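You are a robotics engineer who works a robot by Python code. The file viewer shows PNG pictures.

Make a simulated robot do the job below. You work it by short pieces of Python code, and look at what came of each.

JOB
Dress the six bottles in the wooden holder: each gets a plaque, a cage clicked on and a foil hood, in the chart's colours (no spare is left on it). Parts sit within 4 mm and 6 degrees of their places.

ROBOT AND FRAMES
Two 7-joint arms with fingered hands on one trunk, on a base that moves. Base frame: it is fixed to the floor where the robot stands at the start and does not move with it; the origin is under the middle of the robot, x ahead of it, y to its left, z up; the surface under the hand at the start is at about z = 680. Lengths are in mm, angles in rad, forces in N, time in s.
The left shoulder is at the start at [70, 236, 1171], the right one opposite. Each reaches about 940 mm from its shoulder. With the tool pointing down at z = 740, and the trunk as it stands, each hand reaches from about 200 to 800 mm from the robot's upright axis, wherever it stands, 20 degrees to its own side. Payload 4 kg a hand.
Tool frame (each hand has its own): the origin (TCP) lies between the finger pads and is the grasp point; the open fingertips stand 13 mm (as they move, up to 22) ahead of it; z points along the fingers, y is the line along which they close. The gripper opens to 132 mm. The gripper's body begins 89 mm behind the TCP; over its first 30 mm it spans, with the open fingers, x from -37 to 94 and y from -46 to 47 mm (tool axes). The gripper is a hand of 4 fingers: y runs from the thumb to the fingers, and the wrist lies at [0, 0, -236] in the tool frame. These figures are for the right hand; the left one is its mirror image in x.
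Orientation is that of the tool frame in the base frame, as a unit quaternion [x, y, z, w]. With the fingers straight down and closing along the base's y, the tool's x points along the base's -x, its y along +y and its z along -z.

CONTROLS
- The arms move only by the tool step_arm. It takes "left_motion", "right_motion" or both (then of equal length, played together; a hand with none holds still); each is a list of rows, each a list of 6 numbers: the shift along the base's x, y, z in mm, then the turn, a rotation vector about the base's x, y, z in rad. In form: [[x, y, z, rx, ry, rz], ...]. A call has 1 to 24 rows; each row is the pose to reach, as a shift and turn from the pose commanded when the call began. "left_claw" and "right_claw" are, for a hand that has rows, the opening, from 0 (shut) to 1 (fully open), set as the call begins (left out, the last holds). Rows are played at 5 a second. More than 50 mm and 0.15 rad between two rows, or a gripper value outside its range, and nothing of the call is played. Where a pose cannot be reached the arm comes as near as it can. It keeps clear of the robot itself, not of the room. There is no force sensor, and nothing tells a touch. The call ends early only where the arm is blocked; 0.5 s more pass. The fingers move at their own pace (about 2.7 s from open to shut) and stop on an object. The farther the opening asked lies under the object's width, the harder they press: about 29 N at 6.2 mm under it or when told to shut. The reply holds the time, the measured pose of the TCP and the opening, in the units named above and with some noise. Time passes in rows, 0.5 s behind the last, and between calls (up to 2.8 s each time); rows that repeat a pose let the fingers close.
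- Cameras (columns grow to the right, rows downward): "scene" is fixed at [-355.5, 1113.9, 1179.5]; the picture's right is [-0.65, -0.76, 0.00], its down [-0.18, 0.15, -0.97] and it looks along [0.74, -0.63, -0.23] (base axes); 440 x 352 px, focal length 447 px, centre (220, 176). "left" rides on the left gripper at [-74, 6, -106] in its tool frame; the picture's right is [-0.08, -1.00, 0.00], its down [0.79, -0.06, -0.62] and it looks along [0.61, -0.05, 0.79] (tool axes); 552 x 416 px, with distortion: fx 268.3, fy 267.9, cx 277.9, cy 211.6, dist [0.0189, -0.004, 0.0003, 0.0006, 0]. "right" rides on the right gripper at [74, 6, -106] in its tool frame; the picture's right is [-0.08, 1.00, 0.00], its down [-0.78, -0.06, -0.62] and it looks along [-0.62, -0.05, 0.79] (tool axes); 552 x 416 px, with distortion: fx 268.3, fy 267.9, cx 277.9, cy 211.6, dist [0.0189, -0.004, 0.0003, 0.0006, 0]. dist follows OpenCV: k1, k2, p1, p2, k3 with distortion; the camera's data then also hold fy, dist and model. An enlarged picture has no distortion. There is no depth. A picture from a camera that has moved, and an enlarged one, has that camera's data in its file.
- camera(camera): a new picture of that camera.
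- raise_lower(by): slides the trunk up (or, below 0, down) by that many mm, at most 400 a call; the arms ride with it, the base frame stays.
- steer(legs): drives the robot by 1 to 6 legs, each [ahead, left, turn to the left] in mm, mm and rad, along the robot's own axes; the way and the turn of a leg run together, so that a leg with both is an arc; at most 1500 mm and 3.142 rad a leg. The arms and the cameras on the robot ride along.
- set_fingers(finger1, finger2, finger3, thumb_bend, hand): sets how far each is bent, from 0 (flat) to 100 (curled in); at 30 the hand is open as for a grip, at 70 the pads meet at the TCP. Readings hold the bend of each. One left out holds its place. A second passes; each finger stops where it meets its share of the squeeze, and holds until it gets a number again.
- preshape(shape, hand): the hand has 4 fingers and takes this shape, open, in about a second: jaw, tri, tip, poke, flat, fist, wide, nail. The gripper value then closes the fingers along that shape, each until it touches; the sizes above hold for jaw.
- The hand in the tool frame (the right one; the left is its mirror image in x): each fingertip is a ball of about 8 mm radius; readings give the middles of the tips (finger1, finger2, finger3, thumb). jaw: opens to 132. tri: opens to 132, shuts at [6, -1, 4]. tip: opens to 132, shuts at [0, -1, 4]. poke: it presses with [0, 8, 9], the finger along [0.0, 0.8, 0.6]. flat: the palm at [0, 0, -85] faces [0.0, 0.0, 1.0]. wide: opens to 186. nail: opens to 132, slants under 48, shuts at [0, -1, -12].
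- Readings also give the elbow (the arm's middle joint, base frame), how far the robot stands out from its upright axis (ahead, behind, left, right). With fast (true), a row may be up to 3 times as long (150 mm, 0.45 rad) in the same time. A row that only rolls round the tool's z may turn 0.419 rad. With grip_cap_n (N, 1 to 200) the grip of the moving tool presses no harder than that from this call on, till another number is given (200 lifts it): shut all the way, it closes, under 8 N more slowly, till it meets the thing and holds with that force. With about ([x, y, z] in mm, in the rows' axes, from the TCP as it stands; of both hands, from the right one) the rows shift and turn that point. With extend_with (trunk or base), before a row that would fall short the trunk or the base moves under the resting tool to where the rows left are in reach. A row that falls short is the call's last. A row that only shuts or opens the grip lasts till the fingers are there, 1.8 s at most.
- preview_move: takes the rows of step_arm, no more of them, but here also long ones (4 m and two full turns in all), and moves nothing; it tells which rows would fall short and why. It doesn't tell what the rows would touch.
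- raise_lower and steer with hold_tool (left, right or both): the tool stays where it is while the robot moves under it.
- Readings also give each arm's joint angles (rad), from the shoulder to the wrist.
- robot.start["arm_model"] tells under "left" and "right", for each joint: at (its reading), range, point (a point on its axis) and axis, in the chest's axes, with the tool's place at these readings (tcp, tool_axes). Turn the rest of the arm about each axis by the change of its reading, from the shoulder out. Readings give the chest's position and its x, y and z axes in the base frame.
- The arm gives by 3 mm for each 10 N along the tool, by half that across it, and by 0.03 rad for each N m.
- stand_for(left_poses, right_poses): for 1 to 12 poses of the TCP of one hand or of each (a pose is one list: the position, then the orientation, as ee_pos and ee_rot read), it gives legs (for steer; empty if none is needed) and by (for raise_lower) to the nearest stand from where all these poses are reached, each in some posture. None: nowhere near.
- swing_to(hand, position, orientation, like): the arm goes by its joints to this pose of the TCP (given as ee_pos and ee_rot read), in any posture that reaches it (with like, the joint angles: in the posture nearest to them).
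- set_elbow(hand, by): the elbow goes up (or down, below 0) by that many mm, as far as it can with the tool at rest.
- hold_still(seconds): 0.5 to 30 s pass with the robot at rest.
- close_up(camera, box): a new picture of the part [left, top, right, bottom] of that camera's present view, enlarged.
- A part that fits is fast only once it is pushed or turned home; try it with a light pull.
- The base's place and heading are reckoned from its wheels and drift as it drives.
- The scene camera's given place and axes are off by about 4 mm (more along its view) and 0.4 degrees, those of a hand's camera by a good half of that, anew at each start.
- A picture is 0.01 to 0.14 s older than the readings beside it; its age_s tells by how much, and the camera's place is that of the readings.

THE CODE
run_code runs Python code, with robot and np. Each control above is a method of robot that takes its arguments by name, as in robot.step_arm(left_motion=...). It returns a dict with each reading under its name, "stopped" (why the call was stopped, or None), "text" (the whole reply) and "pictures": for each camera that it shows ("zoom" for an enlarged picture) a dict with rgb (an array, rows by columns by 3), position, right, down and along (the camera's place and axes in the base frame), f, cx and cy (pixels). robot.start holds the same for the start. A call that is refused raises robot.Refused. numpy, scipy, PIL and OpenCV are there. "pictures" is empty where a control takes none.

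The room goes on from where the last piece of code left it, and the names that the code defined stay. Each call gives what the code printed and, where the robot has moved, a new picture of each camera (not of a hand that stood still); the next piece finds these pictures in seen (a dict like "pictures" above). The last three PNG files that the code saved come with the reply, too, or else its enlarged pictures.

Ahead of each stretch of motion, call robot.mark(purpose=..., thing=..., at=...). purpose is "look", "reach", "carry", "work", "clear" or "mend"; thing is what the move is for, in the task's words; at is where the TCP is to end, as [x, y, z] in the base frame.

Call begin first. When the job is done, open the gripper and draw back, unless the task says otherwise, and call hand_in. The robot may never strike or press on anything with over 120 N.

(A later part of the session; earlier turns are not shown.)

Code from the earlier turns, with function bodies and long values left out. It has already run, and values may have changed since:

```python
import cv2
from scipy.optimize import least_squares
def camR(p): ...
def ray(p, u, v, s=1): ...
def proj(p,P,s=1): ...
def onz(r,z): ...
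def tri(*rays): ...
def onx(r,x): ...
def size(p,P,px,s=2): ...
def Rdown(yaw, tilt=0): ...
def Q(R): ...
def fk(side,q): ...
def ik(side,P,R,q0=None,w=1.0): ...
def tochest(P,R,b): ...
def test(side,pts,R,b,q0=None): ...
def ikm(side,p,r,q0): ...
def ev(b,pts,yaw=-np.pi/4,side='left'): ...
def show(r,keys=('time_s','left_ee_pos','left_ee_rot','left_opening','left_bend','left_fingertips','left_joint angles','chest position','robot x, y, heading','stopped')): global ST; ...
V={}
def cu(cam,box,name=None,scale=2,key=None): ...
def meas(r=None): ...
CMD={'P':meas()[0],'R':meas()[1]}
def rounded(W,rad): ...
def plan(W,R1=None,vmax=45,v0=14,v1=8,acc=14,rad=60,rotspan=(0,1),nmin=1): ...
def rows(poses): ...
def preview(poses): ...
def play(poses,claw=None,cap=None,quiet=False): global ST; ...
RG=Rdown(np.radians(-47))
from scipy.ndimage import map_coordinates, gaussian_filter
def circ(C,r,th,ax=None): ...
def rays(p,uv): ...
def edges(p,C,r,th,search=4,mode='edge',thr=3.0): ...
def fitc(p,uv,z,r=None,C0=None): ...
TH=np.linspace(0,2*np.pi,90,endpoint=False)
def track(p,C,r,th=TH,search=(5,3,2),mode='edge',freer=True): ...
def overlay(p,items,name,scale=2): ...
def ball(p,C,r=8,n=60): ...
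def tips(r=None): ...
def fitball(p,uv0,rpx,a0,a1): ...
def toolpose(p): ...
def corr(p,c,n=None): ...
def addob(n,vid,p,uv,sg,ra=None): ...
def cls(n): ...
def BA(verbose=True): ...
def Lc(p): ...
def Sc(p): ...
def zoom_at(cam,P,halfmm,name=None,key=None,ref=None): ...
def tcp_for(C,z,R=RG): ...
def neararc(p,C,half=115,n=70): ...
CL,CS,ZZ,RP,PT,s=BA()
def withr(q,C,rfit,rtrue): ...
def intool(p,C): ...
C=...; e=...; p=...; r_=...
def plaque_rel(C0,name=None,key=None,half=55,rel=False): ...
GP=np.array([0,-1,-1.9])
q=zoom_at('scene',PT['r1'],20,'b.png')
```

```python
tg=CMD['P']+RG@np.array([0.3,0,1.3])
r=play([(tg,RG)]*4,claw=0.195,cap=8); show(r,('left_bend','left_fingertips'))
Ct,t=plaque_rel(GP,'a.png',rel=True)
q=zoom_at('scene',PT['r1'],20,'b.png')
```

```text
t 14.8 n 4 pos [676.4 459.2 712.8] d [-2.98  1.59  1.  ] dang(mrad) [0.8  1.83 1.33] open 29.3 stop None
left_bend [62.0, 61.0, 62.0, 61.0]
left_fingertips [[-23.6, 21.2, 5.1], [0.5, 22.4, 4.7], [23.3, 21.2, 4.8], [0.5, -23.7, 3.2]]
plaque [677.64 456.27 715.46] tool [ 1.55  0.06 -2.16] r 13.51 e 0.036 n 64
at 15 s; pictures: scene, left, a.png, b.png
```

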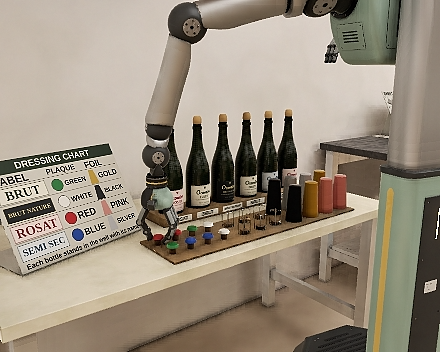

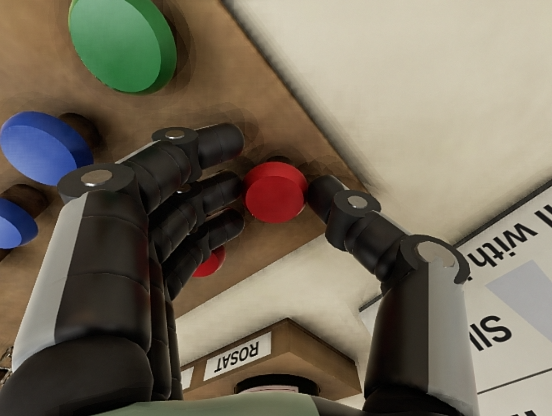

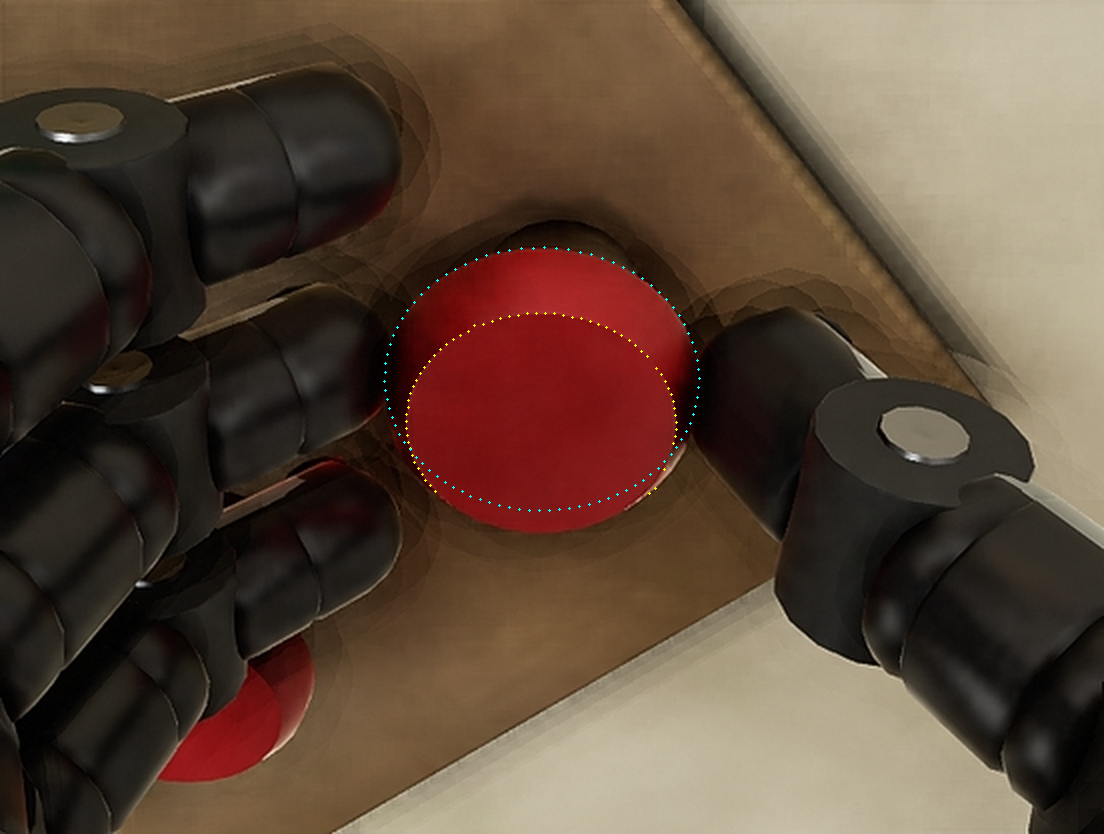

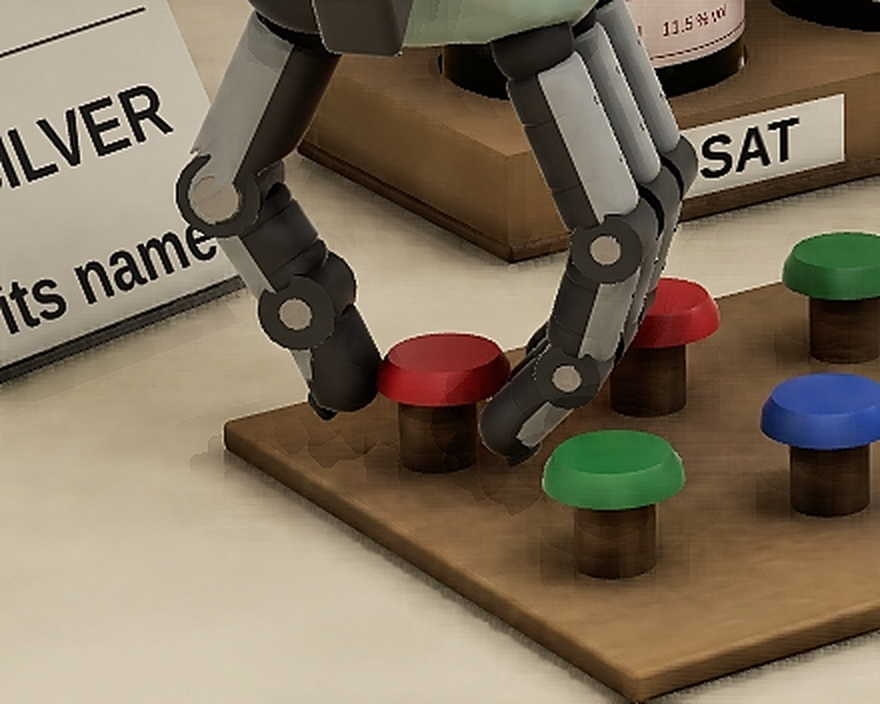

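```python
def tanmask(rgb):
    a=rgb.astype(float); return (a[...,0]-a[...,2]>45)&(a[...,0]>90)&(a[...,1]>0.55*a[...,0])&(a[...,1]<0.88*a[...,0])
q=Sc(V['S1a']); m=tanmask(q['rgb']); K=PT['k1']; D=float((K-q['position'])@q['along']); sc=D/q['f']
for v in range(104,160,3):
    xs=np.where(m[v,15:95])[0]
    if len(xs): print(v,round((v+.5-proj(q,K)[0,1])*sc,1),round(len(xs)*sc/2,1))
P0=CMD['P'].copy()
ps=plan([P0+[0,0,60],[765,380,1065],[858,290,1060]],rad=[30,70],v0=8,acc=10); print(len(ps),preview(ps))
```

```text
107 0.0 10.4
110 1.7 11.5
113 3.3 12.6
116 5.0 13.4
119 6.6 13.9
122 8.2 14.2
125 9.9 14.7
128 11.5 15.0
131 13.1 15.3
134 14.8 15.3
137 16.4 15.3
140 18.1 15.3
143 19.7 15.3
146 21.3 15.3
149 23.0 15.3
152 24.6 14.5
155 26.3 13.1
15 every row is in reach
left fingertips at the last pose, as now bent (base frame): [[825.0, 294.0, 1056.0], [840.0, 275.0, 1056.0], [857.0, 260.0, 1056.0], [873.0, 307.0, 1058.0]]
at 15 s; pictures: scene
```

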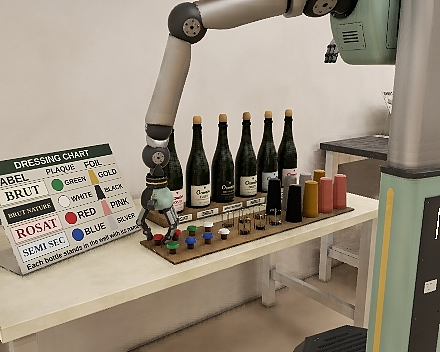

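```python
robot.mark(purpose='carry',thing='red plaque onto the cork of the left ROSAT bottle',at=[860,289,1026])
r=play(plan([P0+[0,0,35]],v0=6,acc=8,v1=14))
Ct,t=plaque_rel([1.5,0,-2.1],'a.png',rel=True)
q=zoom_at('scene',PT['r1']+[0,0,25],20,'b.png')
```

```text
t 16.1 n 4 pos [675.1 457.8 749.7] d [-4.28  0.19  2.9 ] dang(mrad) [ 0.8   1.83 -0.51] open 25.5 stop None
plaque [677.56 456.07 751.39] tool [ 1.65  0.65 -1.44] r 13.39 e 0.039 n 65
at 16 s; pictures: scene, left, a.png, b.png
```

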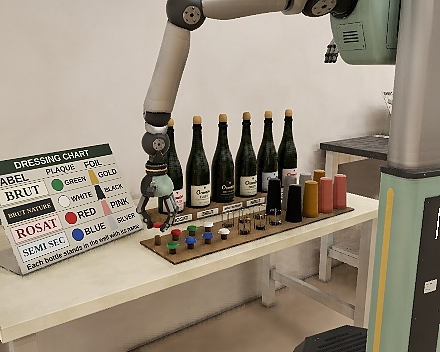

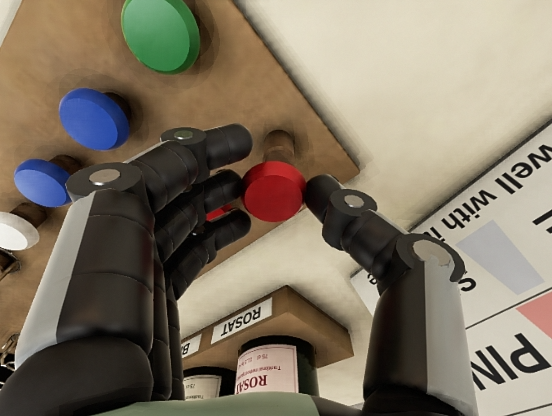

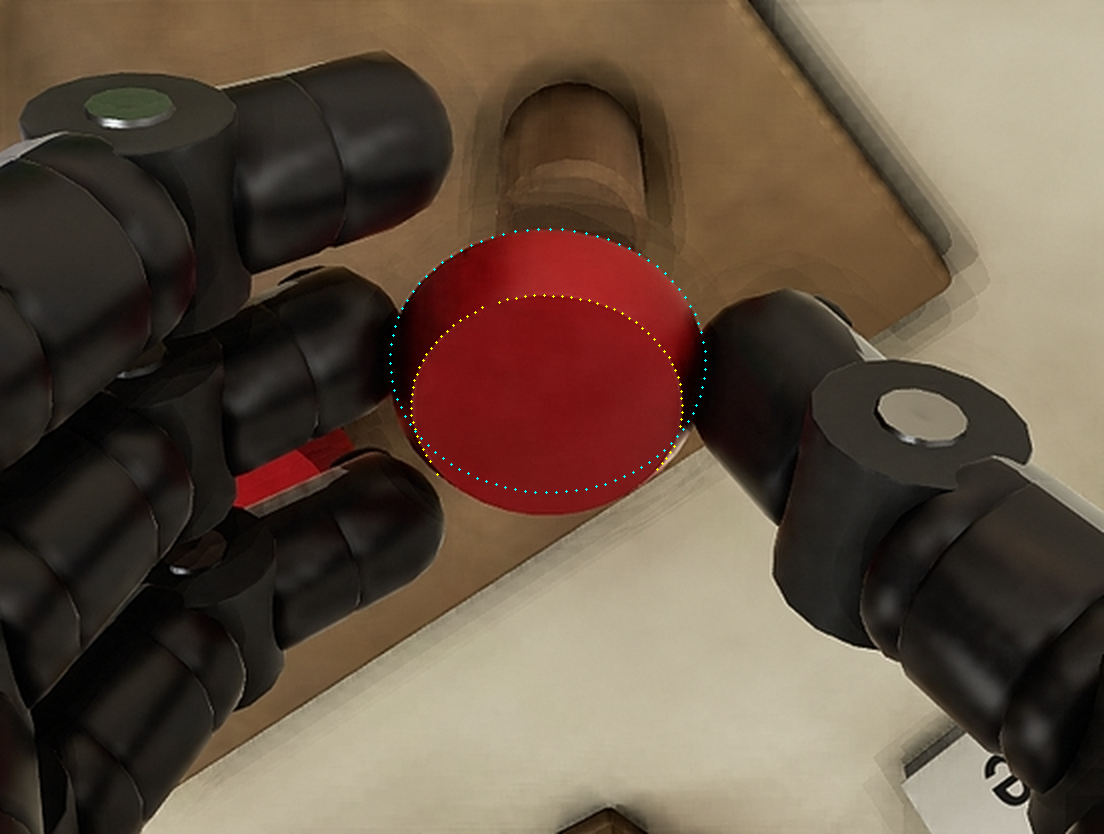

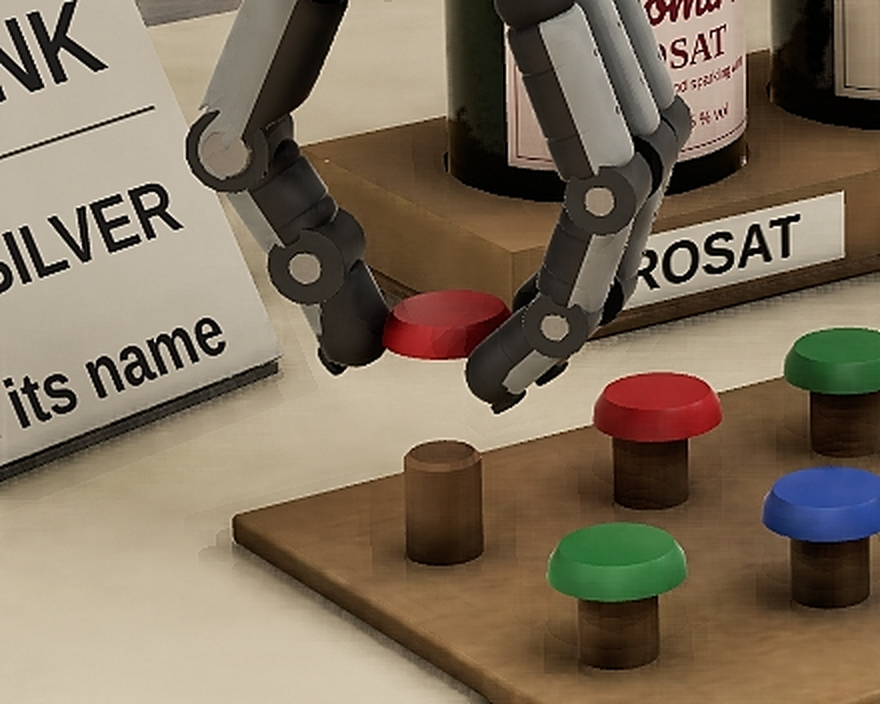

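```python
show(ST,('left_bend','left_fingertips'))
CORK=np.array([(0,10.2),(1.7,11.4),(3.3,12.4),(5,13.2),(6.6,13.8),(8.2,14.25),(9.9,14.65),(11.5,14.95),(13.1,15.15),(14.8,15.25),(19,15.25),(23.5,15.25),(24.6,14.7),(26.3,13.6)])
def dense(prof,n=80):
    z=np.linspace(prof[0,0],prof[-1,0],n); return np.stack([z,np.interp(z,prof[:,0],prof[:,1])],1)
CORKD=dense(CORK)
def silres(q,uv,C,prof):
    d=rays(q,uv); o=np.array(q['position'])
    t=((C[2]-prof[None,:,0]-o[2])/d[:,2:3]); X=o[0]+t*d[:,0:1]-C[0]; Y=o[1]+t*d[:,1:2]-C[1]
    return (np.hypot(X,Y)-prof[None,:,1]).min(1)
def silo(q,C,prof):
    pts=np.concatenate([proj(q,circ(C-[0,0,z],r,TH)) for z,r in prof[::4].tolist()+[prof[-1].tolist()]])
    h=cv2.convexHull(pts.astype(np.float32))[:,0]
    return h.astype(float)
def cork_fit(p,C0,fixz=None,name=None):
    q=Lc(p); a=gaussian_filter(p['rgb'].astype(float),(.6,.6,0)); m=tanmask(a).astype(np.uint8)
    m=cv2.morphologyEx(m,cv2.MORPH_OPEN,np.ones((3,3),np.uint8))
    cs,_=cv2.findContours(m,cv2.RETR_LIST,cv2.CHAIN_APPROX_NONE); uv=np.concatenate([c[:,0] for c in cs if len(c)>40]).astype(float)+.5
    H,W=m.shape; uv=uv[(uv.min(1)>3)&(uv[:,0]<W-3)&(uv[:,1]<H-3)]
    C=np.array(C0,float)
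    for thr in (6,2.5,1.0):
        u=uv[np.abs(silres(q,uv,C,CORKD))<thr]
        if fixz is None: s=least_squares(lambda x:silres(q,u,x,CORKD)+0.1,C,loss='cauchy',f_scale=thr/6); C=s.x
        else: s=least_squares(lambda x:silres(q,u,np.r_[x,fixz],CORKD)+0.1,C[:2],loss='cauchy',f_scale=thr/6); C=np.r_[s.x,fixz]
    print('cork',C,'tool',intool(p,C),'n',len(u),'e %.2f'%np.median(abs(s.fun)))
    if name: overlay(p,[(u[::3],(255,0,0)),(silo(q,C,CORKD),(0,255,255)),(proj(q,circ(C,10.2,TH)),(0,0,255))],name)
    return C,intool(p,C)
ps=plan([P0+[0,0,70],[765,380,1065],[859,289,1062]],rad=[30,70],v0=20)
r=play(ps)
Ct,t=plaque_rel([1.5,0,-2.1],None,rel=True,key='L4a')
cork_fit(V['L4a'],PT['k1'],name='a.png'); cork_fit(V['L4a'],PT['k1'],fixz=1027)
q=zoom_at('scene',PT['k1']+[0,0,15],20,'b.png',key='S4a')
```

```text
left_bend [63.0, 61.0, 63.0, 62.0]
left_fingertips [[-23.1, 20.3, 5.0], [0.8, 22.9, 5.5], [23.3, 19.6, 4.4], [0.5, -22.6, 4.3]]
t 21.0 n 13 pos [ 856.9  291.7 1065.4] d [-2.1  2.7  3.4] dang(mrad) [-0.8  -1.83  1.33] open 25.0 stop None
plaque [ 858.85  288.66 1067.12] tool [ 1.58 -0.14 -1.14] r 13.35 e 0.100 n 67
cork [ 858.05  290.45 1028.67] tool [-0.36 -0.83 37.31] n 276 e 0.09
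cork [ 858.49  290.07 1027.  ] tool [ 0.2  -0.9  38.98] n 278 e 0.11
at 21 s; pictures: scene, left, a.png, b.png
```

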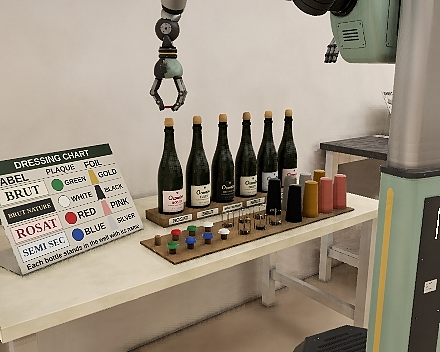

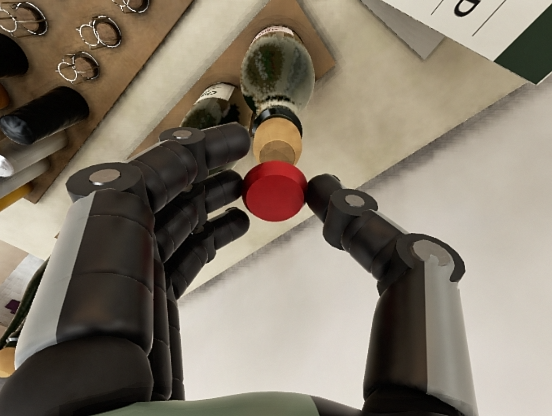

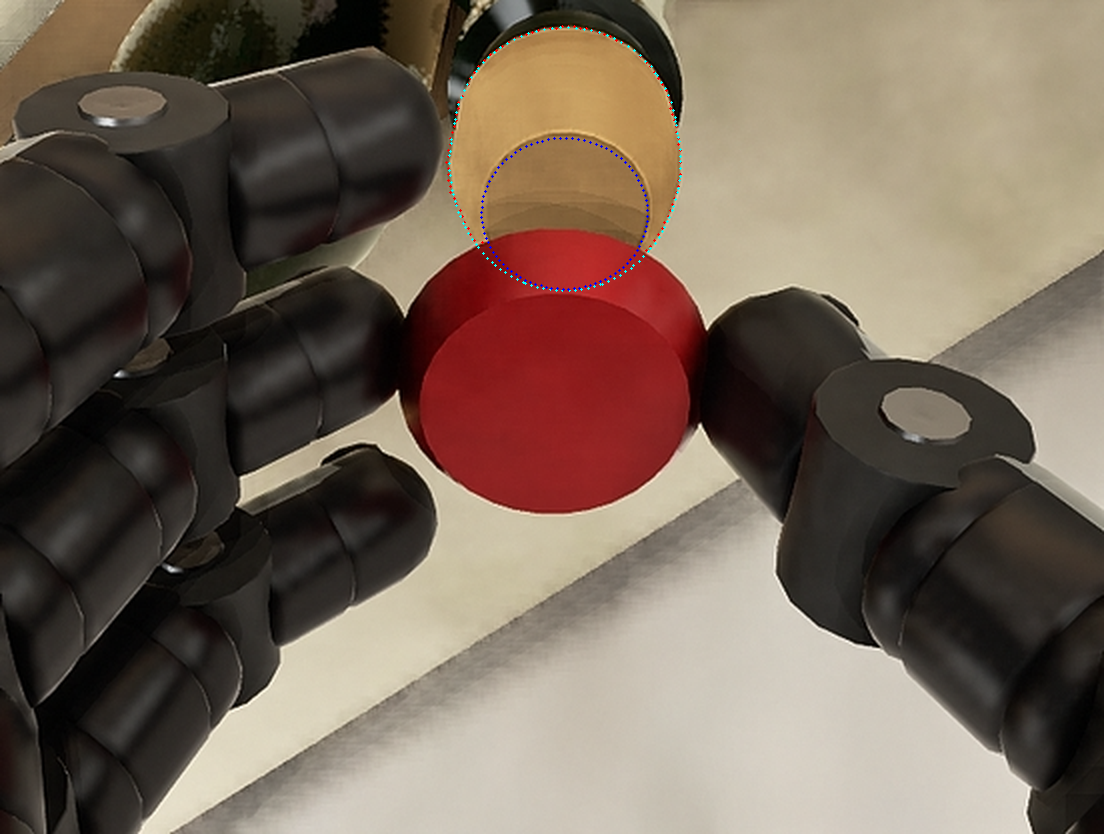

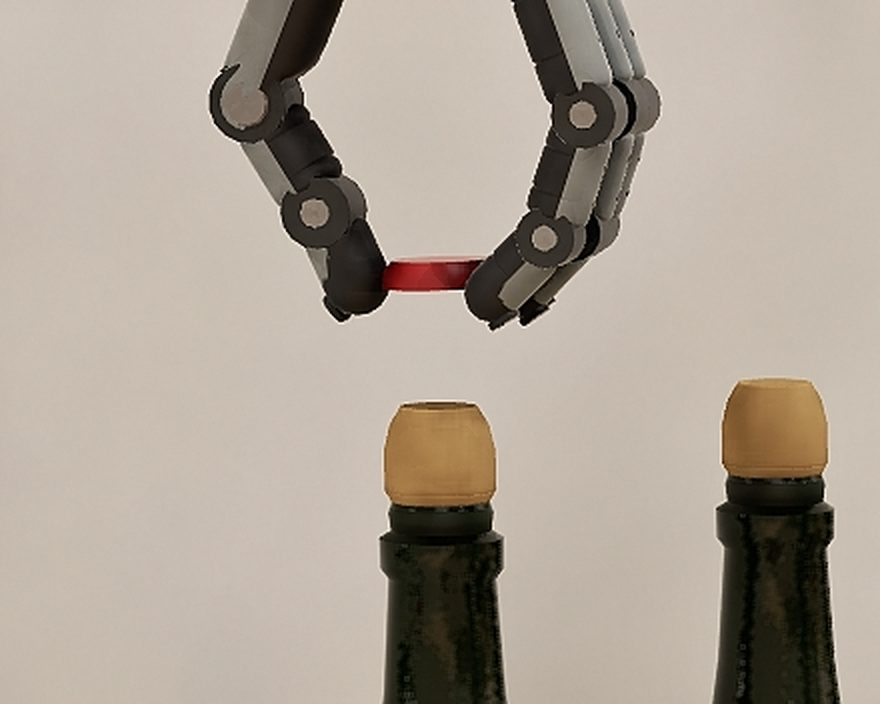

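```python
r=play(plan([CMD['P']+RG@np.array([-1.5,-0.8,29.0])],v0=12,v1=6,acc=8))
Ct,t=plaque_rel([1.5,0,-1.5],None,rel=True,key='L5a')
cork_fit(V['L5a'],PT['k1'],name='a.png'); cork_fit(V['L5a'],PT['k1'],fixz=1027)
q=zoom_at('scene',PT['k1']+[0,0,15],20,'b.png',key='S5a')
```

```text
t 22.0 n 3 pos [ 857.1  291.7 1033.2] d [-1.46  1.06  0.2 ] dang(mrad) [-0.8  -1.83 -0.51] open 25.0 stop None
plaque [ 858.    290.12 1034.82] tool [ 1.59 -0.14 -1.1 ] r 13.43 e 0.098 n 67
cork [ 857.02  290.27 1026.91] tool [0.8  0.46 6.8 ] n 209 e 0.06
cork [ 857.    290.29 1027.  ] tool [0.77 0.46 6.72] n 209 e 0.06
at 22 s; pictures: scene, left, a.png, b.png
```

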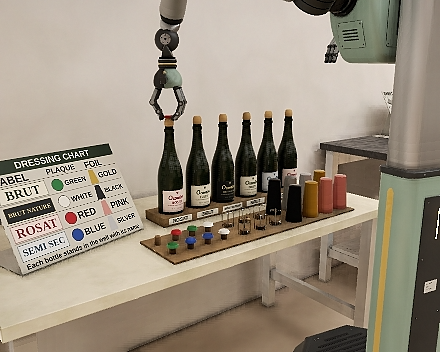

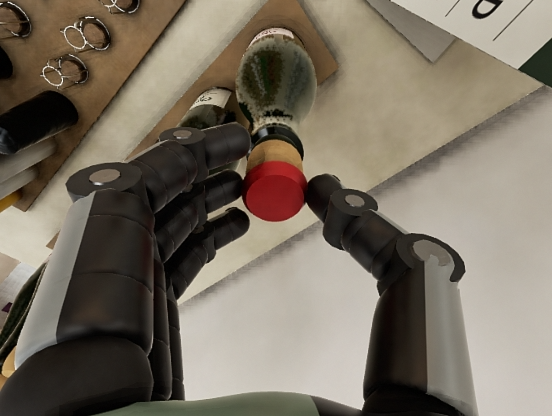

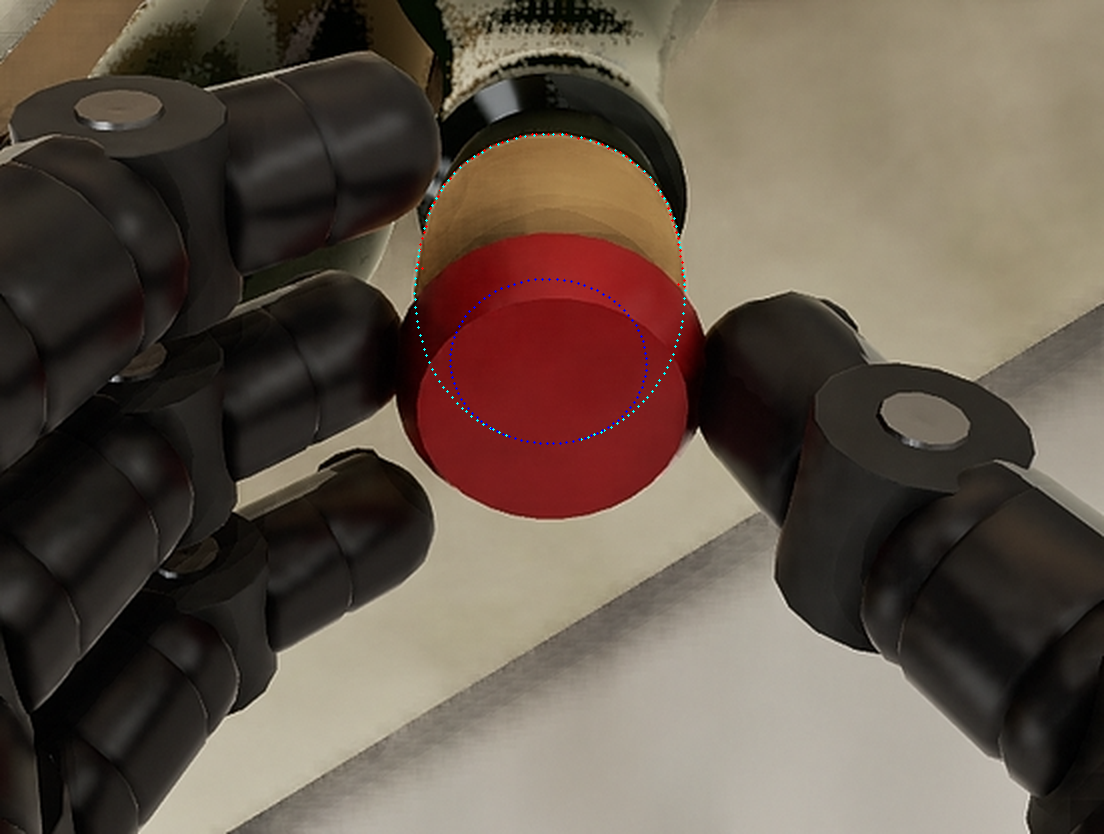

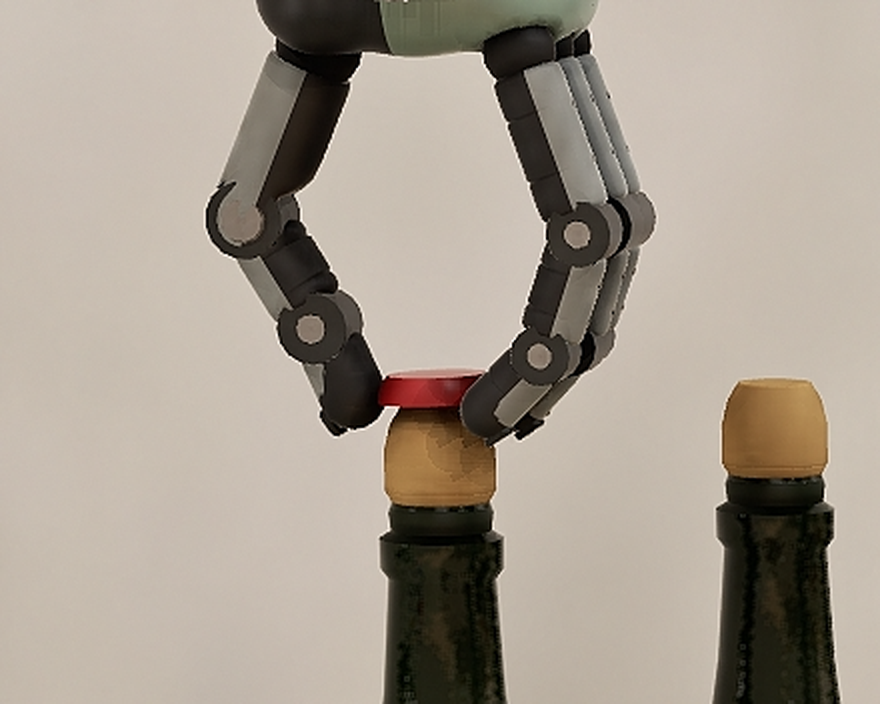

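```python
r=play(plan([CMD['P']+RG@np.array([-0.8,0.6,7.3])],v0=5,v1=3,acc=2))
Ct,t=plaque_rel([1.5,0,-1.5],None,rel=True,key='L6a')
cork_fit(V['L6a'],PT['k1'],name='a.png')
q=zoom_at('scene',PT['k1']+[0,0,15],20,'b.png',key='S6a')
```

```text
t 22.8 n 2 pos [ 857.1  292.8 1026.7] d [-0.48  1.98  1.  ] dang(mrad) [-0.8  -1.83 -0.51] open 25.0 stop None
plaque [ 859.9   290.07 1028.39] tool [ 1.75 -0.15 -1.06] r 13.42 e 0.099 n 67
cork [ 859.56  290.88 1026.02] tool [ 0.93 -0.46  1.31] n 220 e 0.07
at 23 s; pictures: scene, left, a.png, b.png
```

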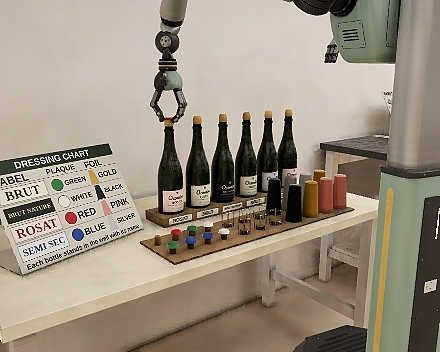

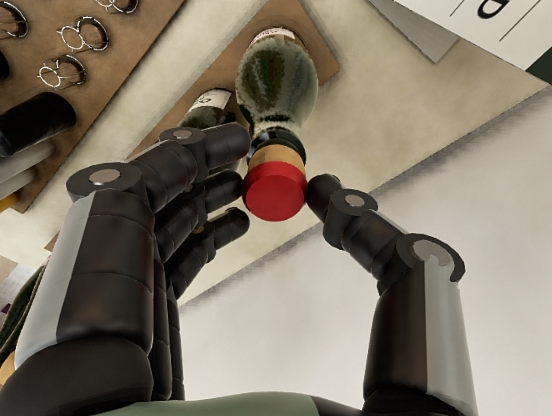

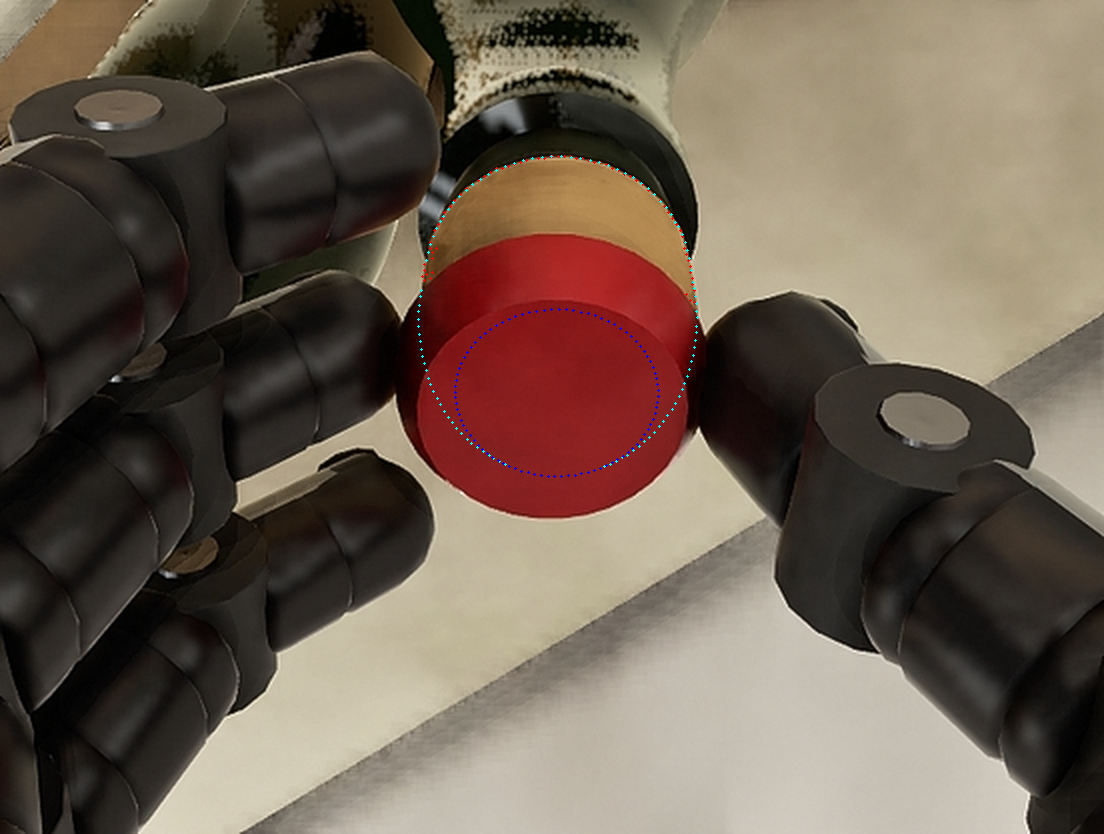

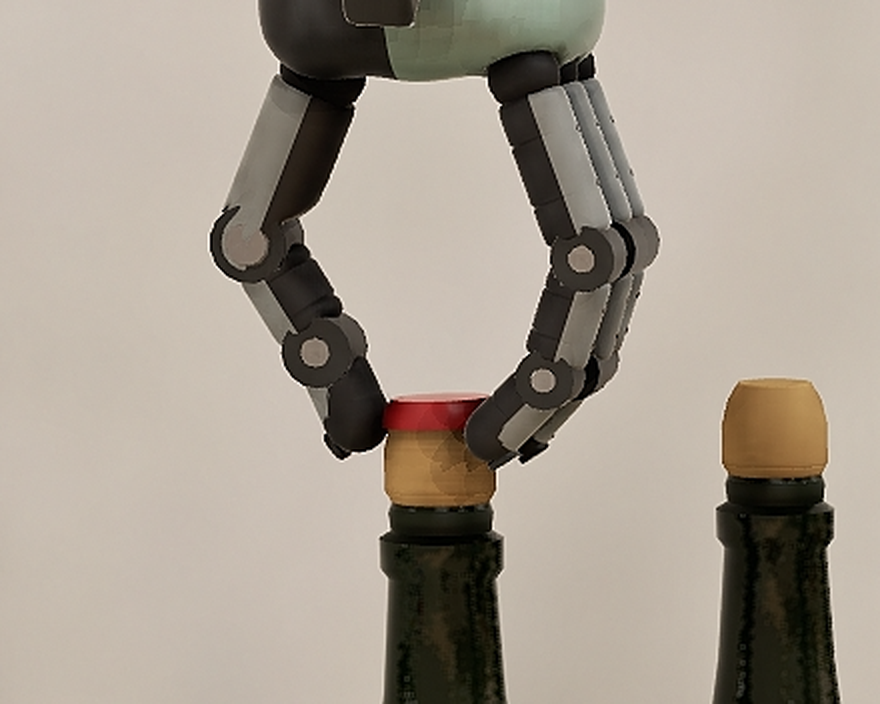

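```python
OFF=np.array([-1.7,1.3,0.8])
RPQ=Rdown(np.radians(-77))
def go(W,R1=None,claw=None,cap=None,hold=0,check=True,**kw):
    ps=[(CMD['P'].copy(),CMD['R'].copy())]*hold+plan(W,R1,**kw)
    if check:
        t=preview(ps)
        if not t.startswith('every row'): print(t); raise RuntimeError('not in reach')
    return play(ps,claw=claw,cap=cap)
PT['k1']=np.array([858.6,290.3,1027.])
robot.mark(purpose='clear',thing='red plaque on the left ROSAT bottle',at=[858,291,1062])
r=play([(CMD['P'].copy(),CMD['R'].copy())],claw=0.36)
robot.mark(purpose='reach',thing='green plaque on the tray',at=[674,338,713])
g=PT['g2'][:2]-OFF[:2]
r=go([CMD['P']+[0,0,38],[745,322,1058],[*g,810],[*g,734]],RPQ,rad=[18,90,50],v0=12,rotspan=(0.15,0.8))
Ct,t=plaque_rel(PT['g2'],'a.png',key='L7a')
q=zoom_at('scene',PT['k1'],20,'b.png')
q=zoom_at('scene',PT['r2'],20,'c.png')
```

```text
t 24.2 n 1 pos [ 857.1  292.8 1026.7] d [-0.48  1.98  1.  ] dang(mrad) [-0.8  -1.83 -0.51] open 46.9 stop None
t 28.0 n 14 pos [675.4 337.3 733.4] d [-0.53  0.1  -0.6 ] dang(mrad) [ 0.93  4.38 -1.52] open 47.2 stop None
plaque [673.88 336.58 714.05] tool [-1.59  0.16 19.14] r 13.28 e 0.033 n 53
at 28 s; pictures: scene, left, a.png, b.png, c.png
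```

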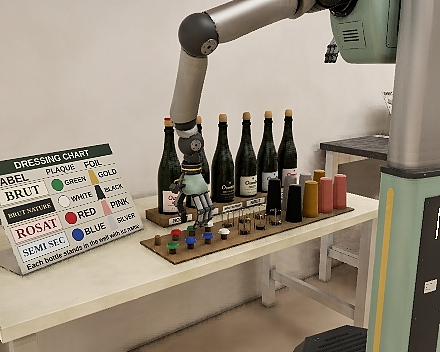

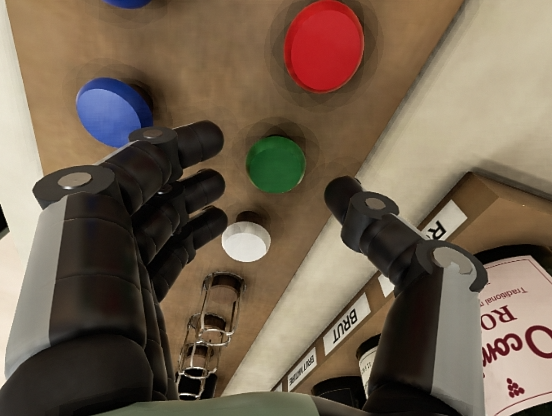

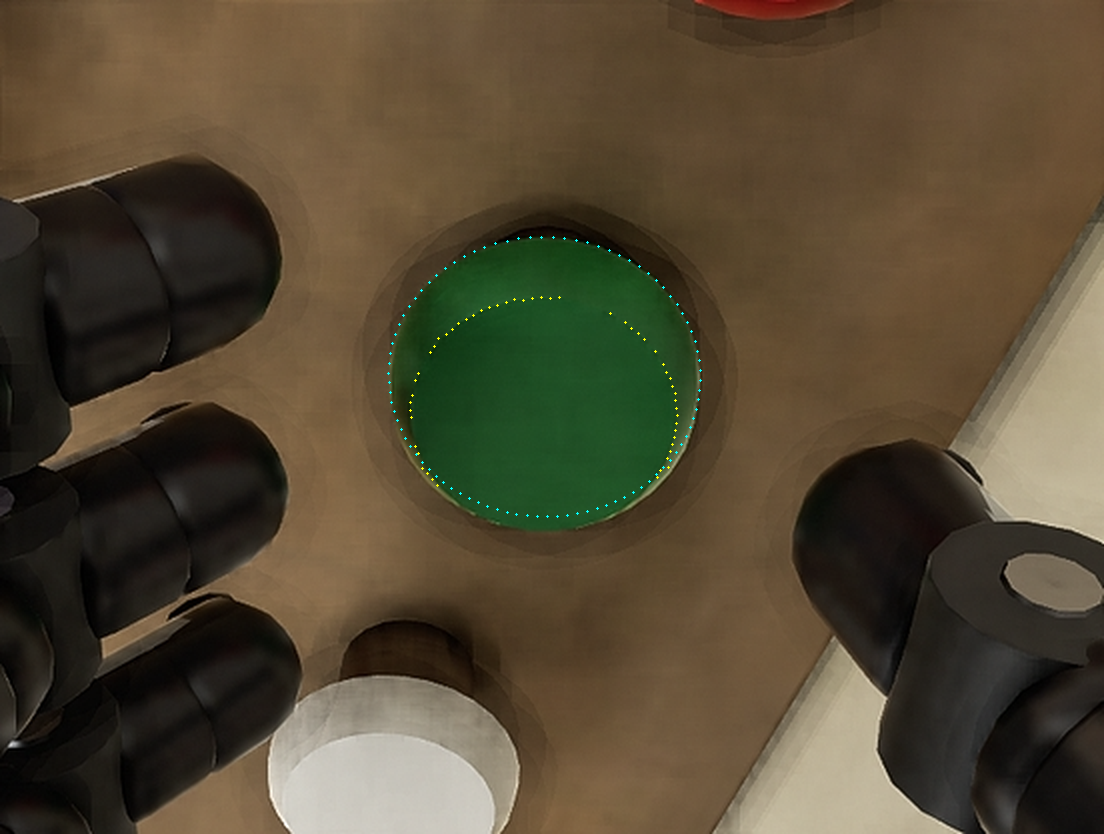

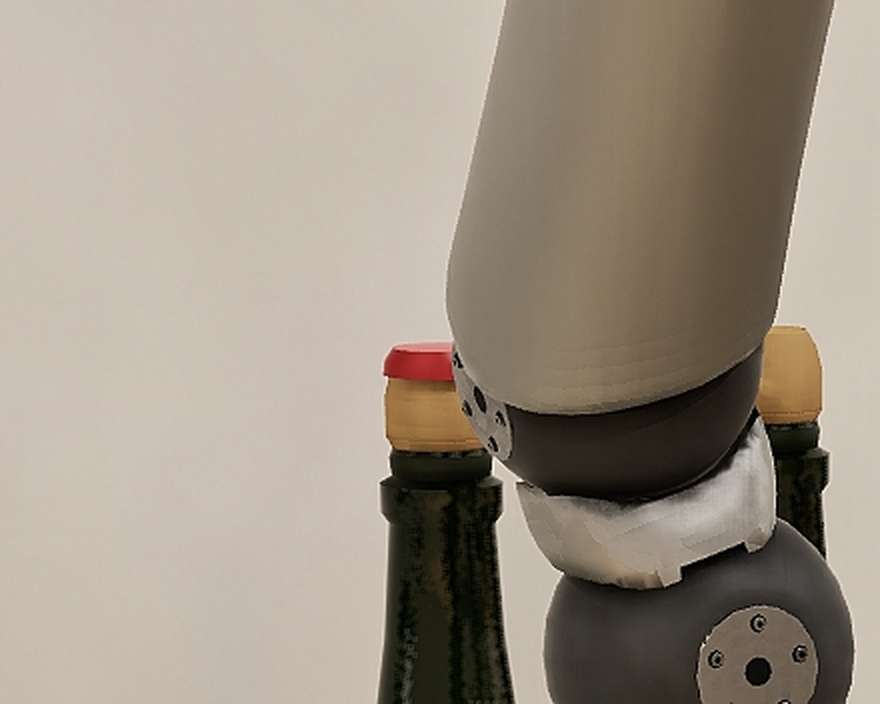

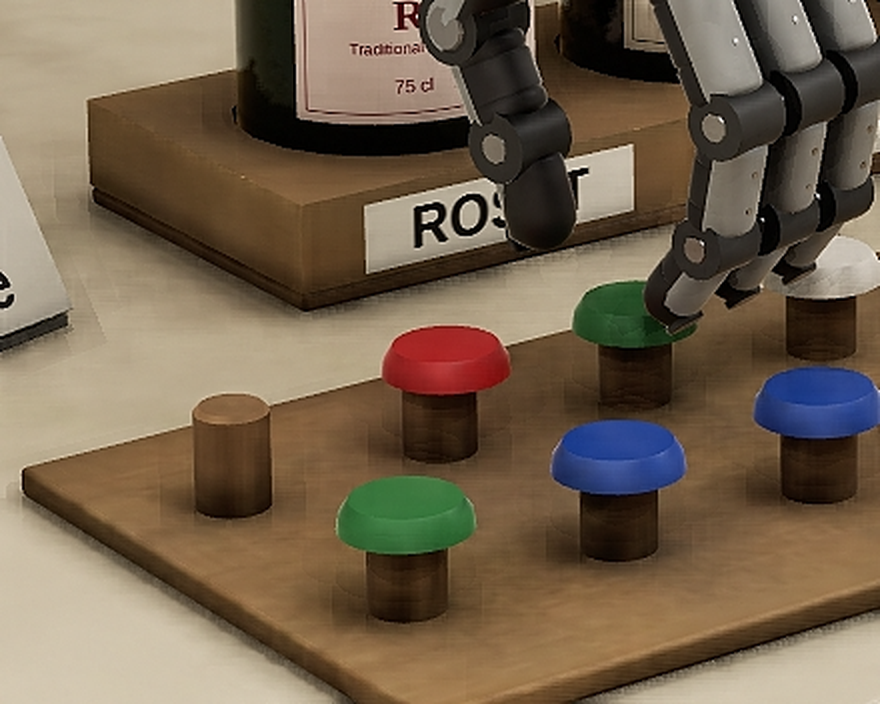

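```python
PLQD=dense(np.array([(0,13.5),(1.8,14.55),(3.7,15.4),(5.6,16.0),(7.5,16.4)]),30)
def search_edges(p,a,n,search,thr=2.5):
    im=p.setdefault('_f',gaussian_filter(p['rgb'].astype(float),(0.7,0.7,0)))
    s=np.arange(-search,search+0.01,0.25); out=[]; H,W=im.shape[:2]
    for ai,ni in zip(a,n):
        pts=ai+s[:,None]*ni
        if pts.min()<1.5 or pts[:,0].max()>W-1.5 or pts[:,1].max()>H-1.5: continue
        v=np.stack([map_coordinates(im[...,c],[pts[:,1]-.5,pts[:,0]-.5],order=1) for c in range(3)],1)
        g=gaussian_filter(np.linalg.norm(np.gradient(v,0.25,axis=0),axis=1),1.5); k=int(np.argmax(g))
        if 0<k<len(s)-1 and g[k]>thr: out.append(pts[k])
    return np.array(out).reshape(-1,2)
def sil_edges(q,C,prof,search,n=120):
    h=silo(q,C,prof); h=np.r_[h,h[:1]]; s=np.r_[0,np.cumsum(np.linalg.norm(np.diff(h,axis=0),axis=1))]
    t=np.linspace(0,s[-1],n,endpoint=False); f=lambda t:np.stack([np.interp(t%s[-1],s,h[:,k]) for k in (0,1)],1)
    a=f(t); tg=f(t+2)-f(t-2); nn=np.stack([tg[:,1],-tg[:,0]],1); nn/=np.linalg.norm(nn,axis=1)[:,None]
    return search_edges(q,a,nn,search)
def circres(q,uv,C,r):
    if len(uv)==0: return np.zeros(0)
    d=rays(q,uv); o=np.array(q['position']); X=o+d*((C[2]-o[2])/d[:,2])[:,None]
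    return np.hypot(X[:,0]-C[0],X[:,1]-C[1])-r
def body_fit(p,C0,prof,searches=(14,8,4,2.5),top=True,q=None,fixz=False):
    q=q or Lc(p); C=np.array(C0,float)
    for sr in searches:
        u=sil_edges(q,C,prof,sr); v=edges(q,C,prof[0,1],neararc(q,C,85,40),min(sr,6)) if top else np.zeros((0,2))
        z=C[2]; full=(lambda x:np.r_[x,z]) if fixz else (lambda x:x)
        s=least_squares(lambda x:np.r_[silres(q,u,full(x),prof),circres(q,v,full(x),prof[0,1])],C[:2] if fixz else C,loss='cauchy',f_scale=sr/25); C=full(s.x)
    return C,np.r_[u,v],float(np.median(abs(s.fun)))
def plaque_rel(C0,name=None,key=None,half=55,rel=False,p=None):
    if p is None:
        base=robot.camera(camera='left')['pictures']['left']
        if rel:
            P,R=toolpose(base); C0=P+R@np.array(C0,float)
        p=zoom_at('left',C0,half,None,key=key,ref=base)
    C,uv,e=body_fit(p,C0,PLQD); t=intool(p,C)
    print('plaque',C,'tool',t,'e %.3f n %d'%(e,len(uv)))
    if name: overlay(p,[(uv,(255,255,0)),(silo(Lc(p),C,PLQD),(0,255,255))],name)
    return C,t
plaque_rel(PT['r1'],p=V['L3a']); plaque_rel(PT['r1'],p=V['L2a'])
Ct,t=plaque_rel(PT['g2'],p=V['L7a'])
GP=np.array([-0.2,0,-2.6])
tg=CMD['P']+RPQ@(t-GP)
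r=play(plan([tg],v0=10,v1=4,acc=5))
Ct,t=plaque_rel(GP,None,rel=True)
assert abs(t[0])<1.3 and abs(t[1])<2 and abs(t[2]+2)<1.5
r=play([(CMD['P'].copy(),RPQ)],claw=0.195,cap=8); show(r,('left_bend','left_fingertips'))
Ct,t=plaque_rel(GP,'a.png',rel=True)
```

```text
plaque [677.75 458.55 717.27] tool [ 0.38 -2.13 22.86] e 0.055 n 158
plaque [678.5  457.93 716.23] tool [  6.29   7.06 133.55] e 0.070 n 153
plaque [674.05 336.22 713.23] tool [-1.21  0.07 19.96] e 0.057 n 150
t 29.0 n 3 pos [675.1 337.7 712.6] d [-0.53 -0.46  1.16] dang(mrad) [ 0.93  4.38 -1.52] open 47.2 stop None
plaque [673.46 337.06 715.73] tool [-0.37  0.53 -1.56] e 0.046 n 139
t 30.7 n 1 pos [675.5 339.7 712.5] d [-0.13  1.54  1.06] dang(mrad) [ 0.93  4.38 -1.52] open 25.6 stop None
left_bend [65.0, 60.0, 65.0, 62.0]
left_fingertips [[-23.0, 17.0, 3.8], [-0.4, 24.6, 5.8], [22.8, 17.5, 4.0], [-0.5, -21.3, 3.3]]
plaque [671.98 335.57 715.58] tool [ 0.5   2.56 -2.33] e 0.077 n 132
at 31 s; pictures: scene, left, a.png
```

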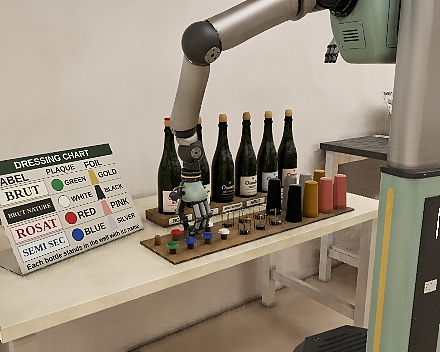

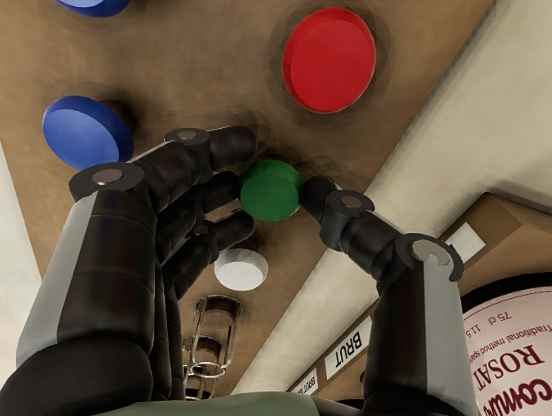

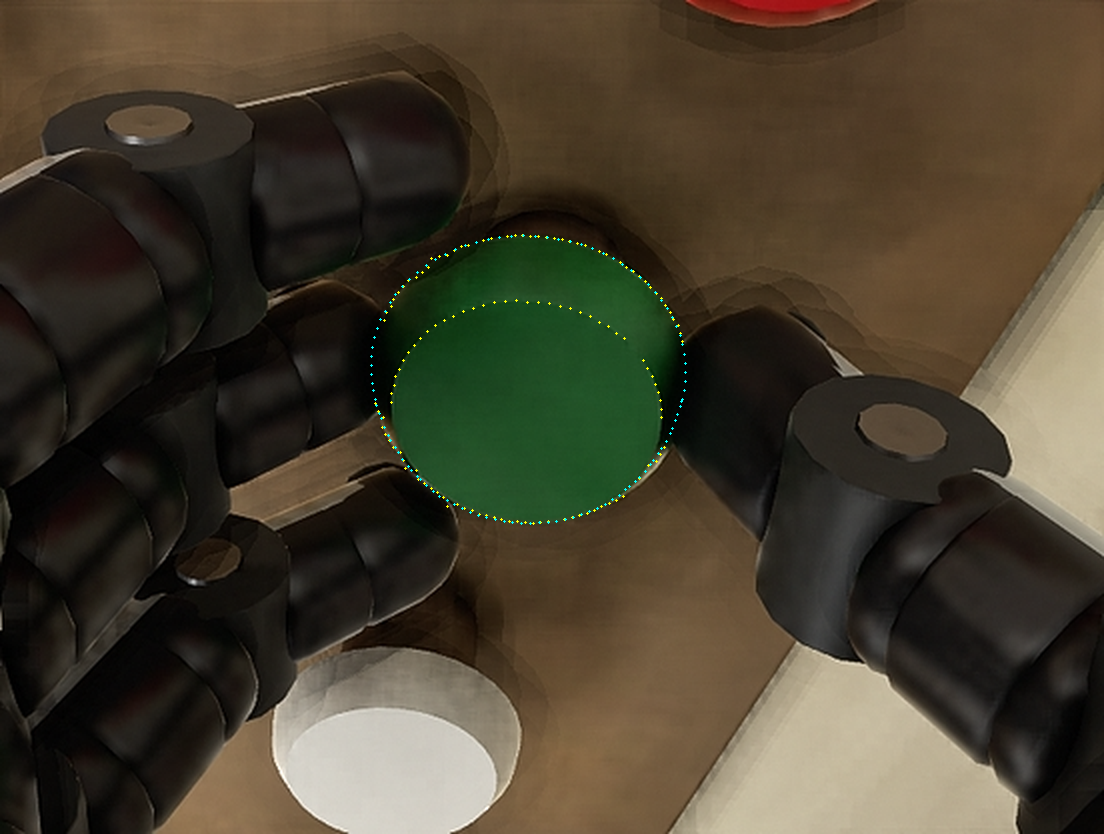

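```python
def carry_plaque(k,t,R):
    K=PT[k]; P0=CMD['P'].copy()
    h=(K-R@np.r_[t[0],t[1],0]-OFF)[:2]
    mid=np.r_[min(P0[0]+60,K[0]-105),P0[1]+(K[1]-P0[1])*0.45,1066]
    return go([P0+[0,0,70],mid,[*h,1070],[*h,1040]],rad=[35,90,22],v0=7,acc=11,v1=5)
def lineup(k,t0,name='a.png',sname='b.png'):
    Ct,t=plaque_rel(t0,None,rel=True,key='tmp')
    Ck,tk=cork_fit(V['tmp'],PT[k],name=name)
    if sname: zoom_at('scene',PT[k]+[0,0,15],20,sname)
    print('cork minus plaque (tool)',tk-t)
    return t,tk,Ck
for k in ('k2','k3','k4','k5','k6'): PT[k]=PT[k]+[-1,1,0]
print([PT['k%d'%i] for i in range(1,7)])
robot.mark(purpose='carry',thing='green plaque onto the cork of the BRUT bottle, second from left',at=[*PT['k2'][:2],1026])
r=carry_plaque('k2',t,RPQ)
t,tk,Ck=lineup('k2',t)
```

```text
[array([ 858.6,  290.3, 1027. ]), array([ 852.52,  179.61, 1027.09]), array([ 845.76,   69.74, 1027.09]), array([ 839.82,  -40.03, 1027.09]), array([ 833.95, -149.92, 1027.09]), array([ 828.47, -259.42, 1027.09])]
t 35.5 n 16 pos [ 855.3  180.3 1039.7] d [-1.3   0.94 -0.3 ] dang(mrad) [ 1.25  1.57 -1.52] open 24.9 stop None
plaque [ 855.36  178.8  1041.86] tool [ 0.36  0.11 -1.01] e 0.076 n 136
cork [ 854.62  178.85 1027.51] tool [ 0.15  0.8  13.35] n 227 e 0.08
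cork minus plaque (tool) [-0.21  0.69 14.36]
at 36 s; pictures: scene, left, a.png, b.png
```

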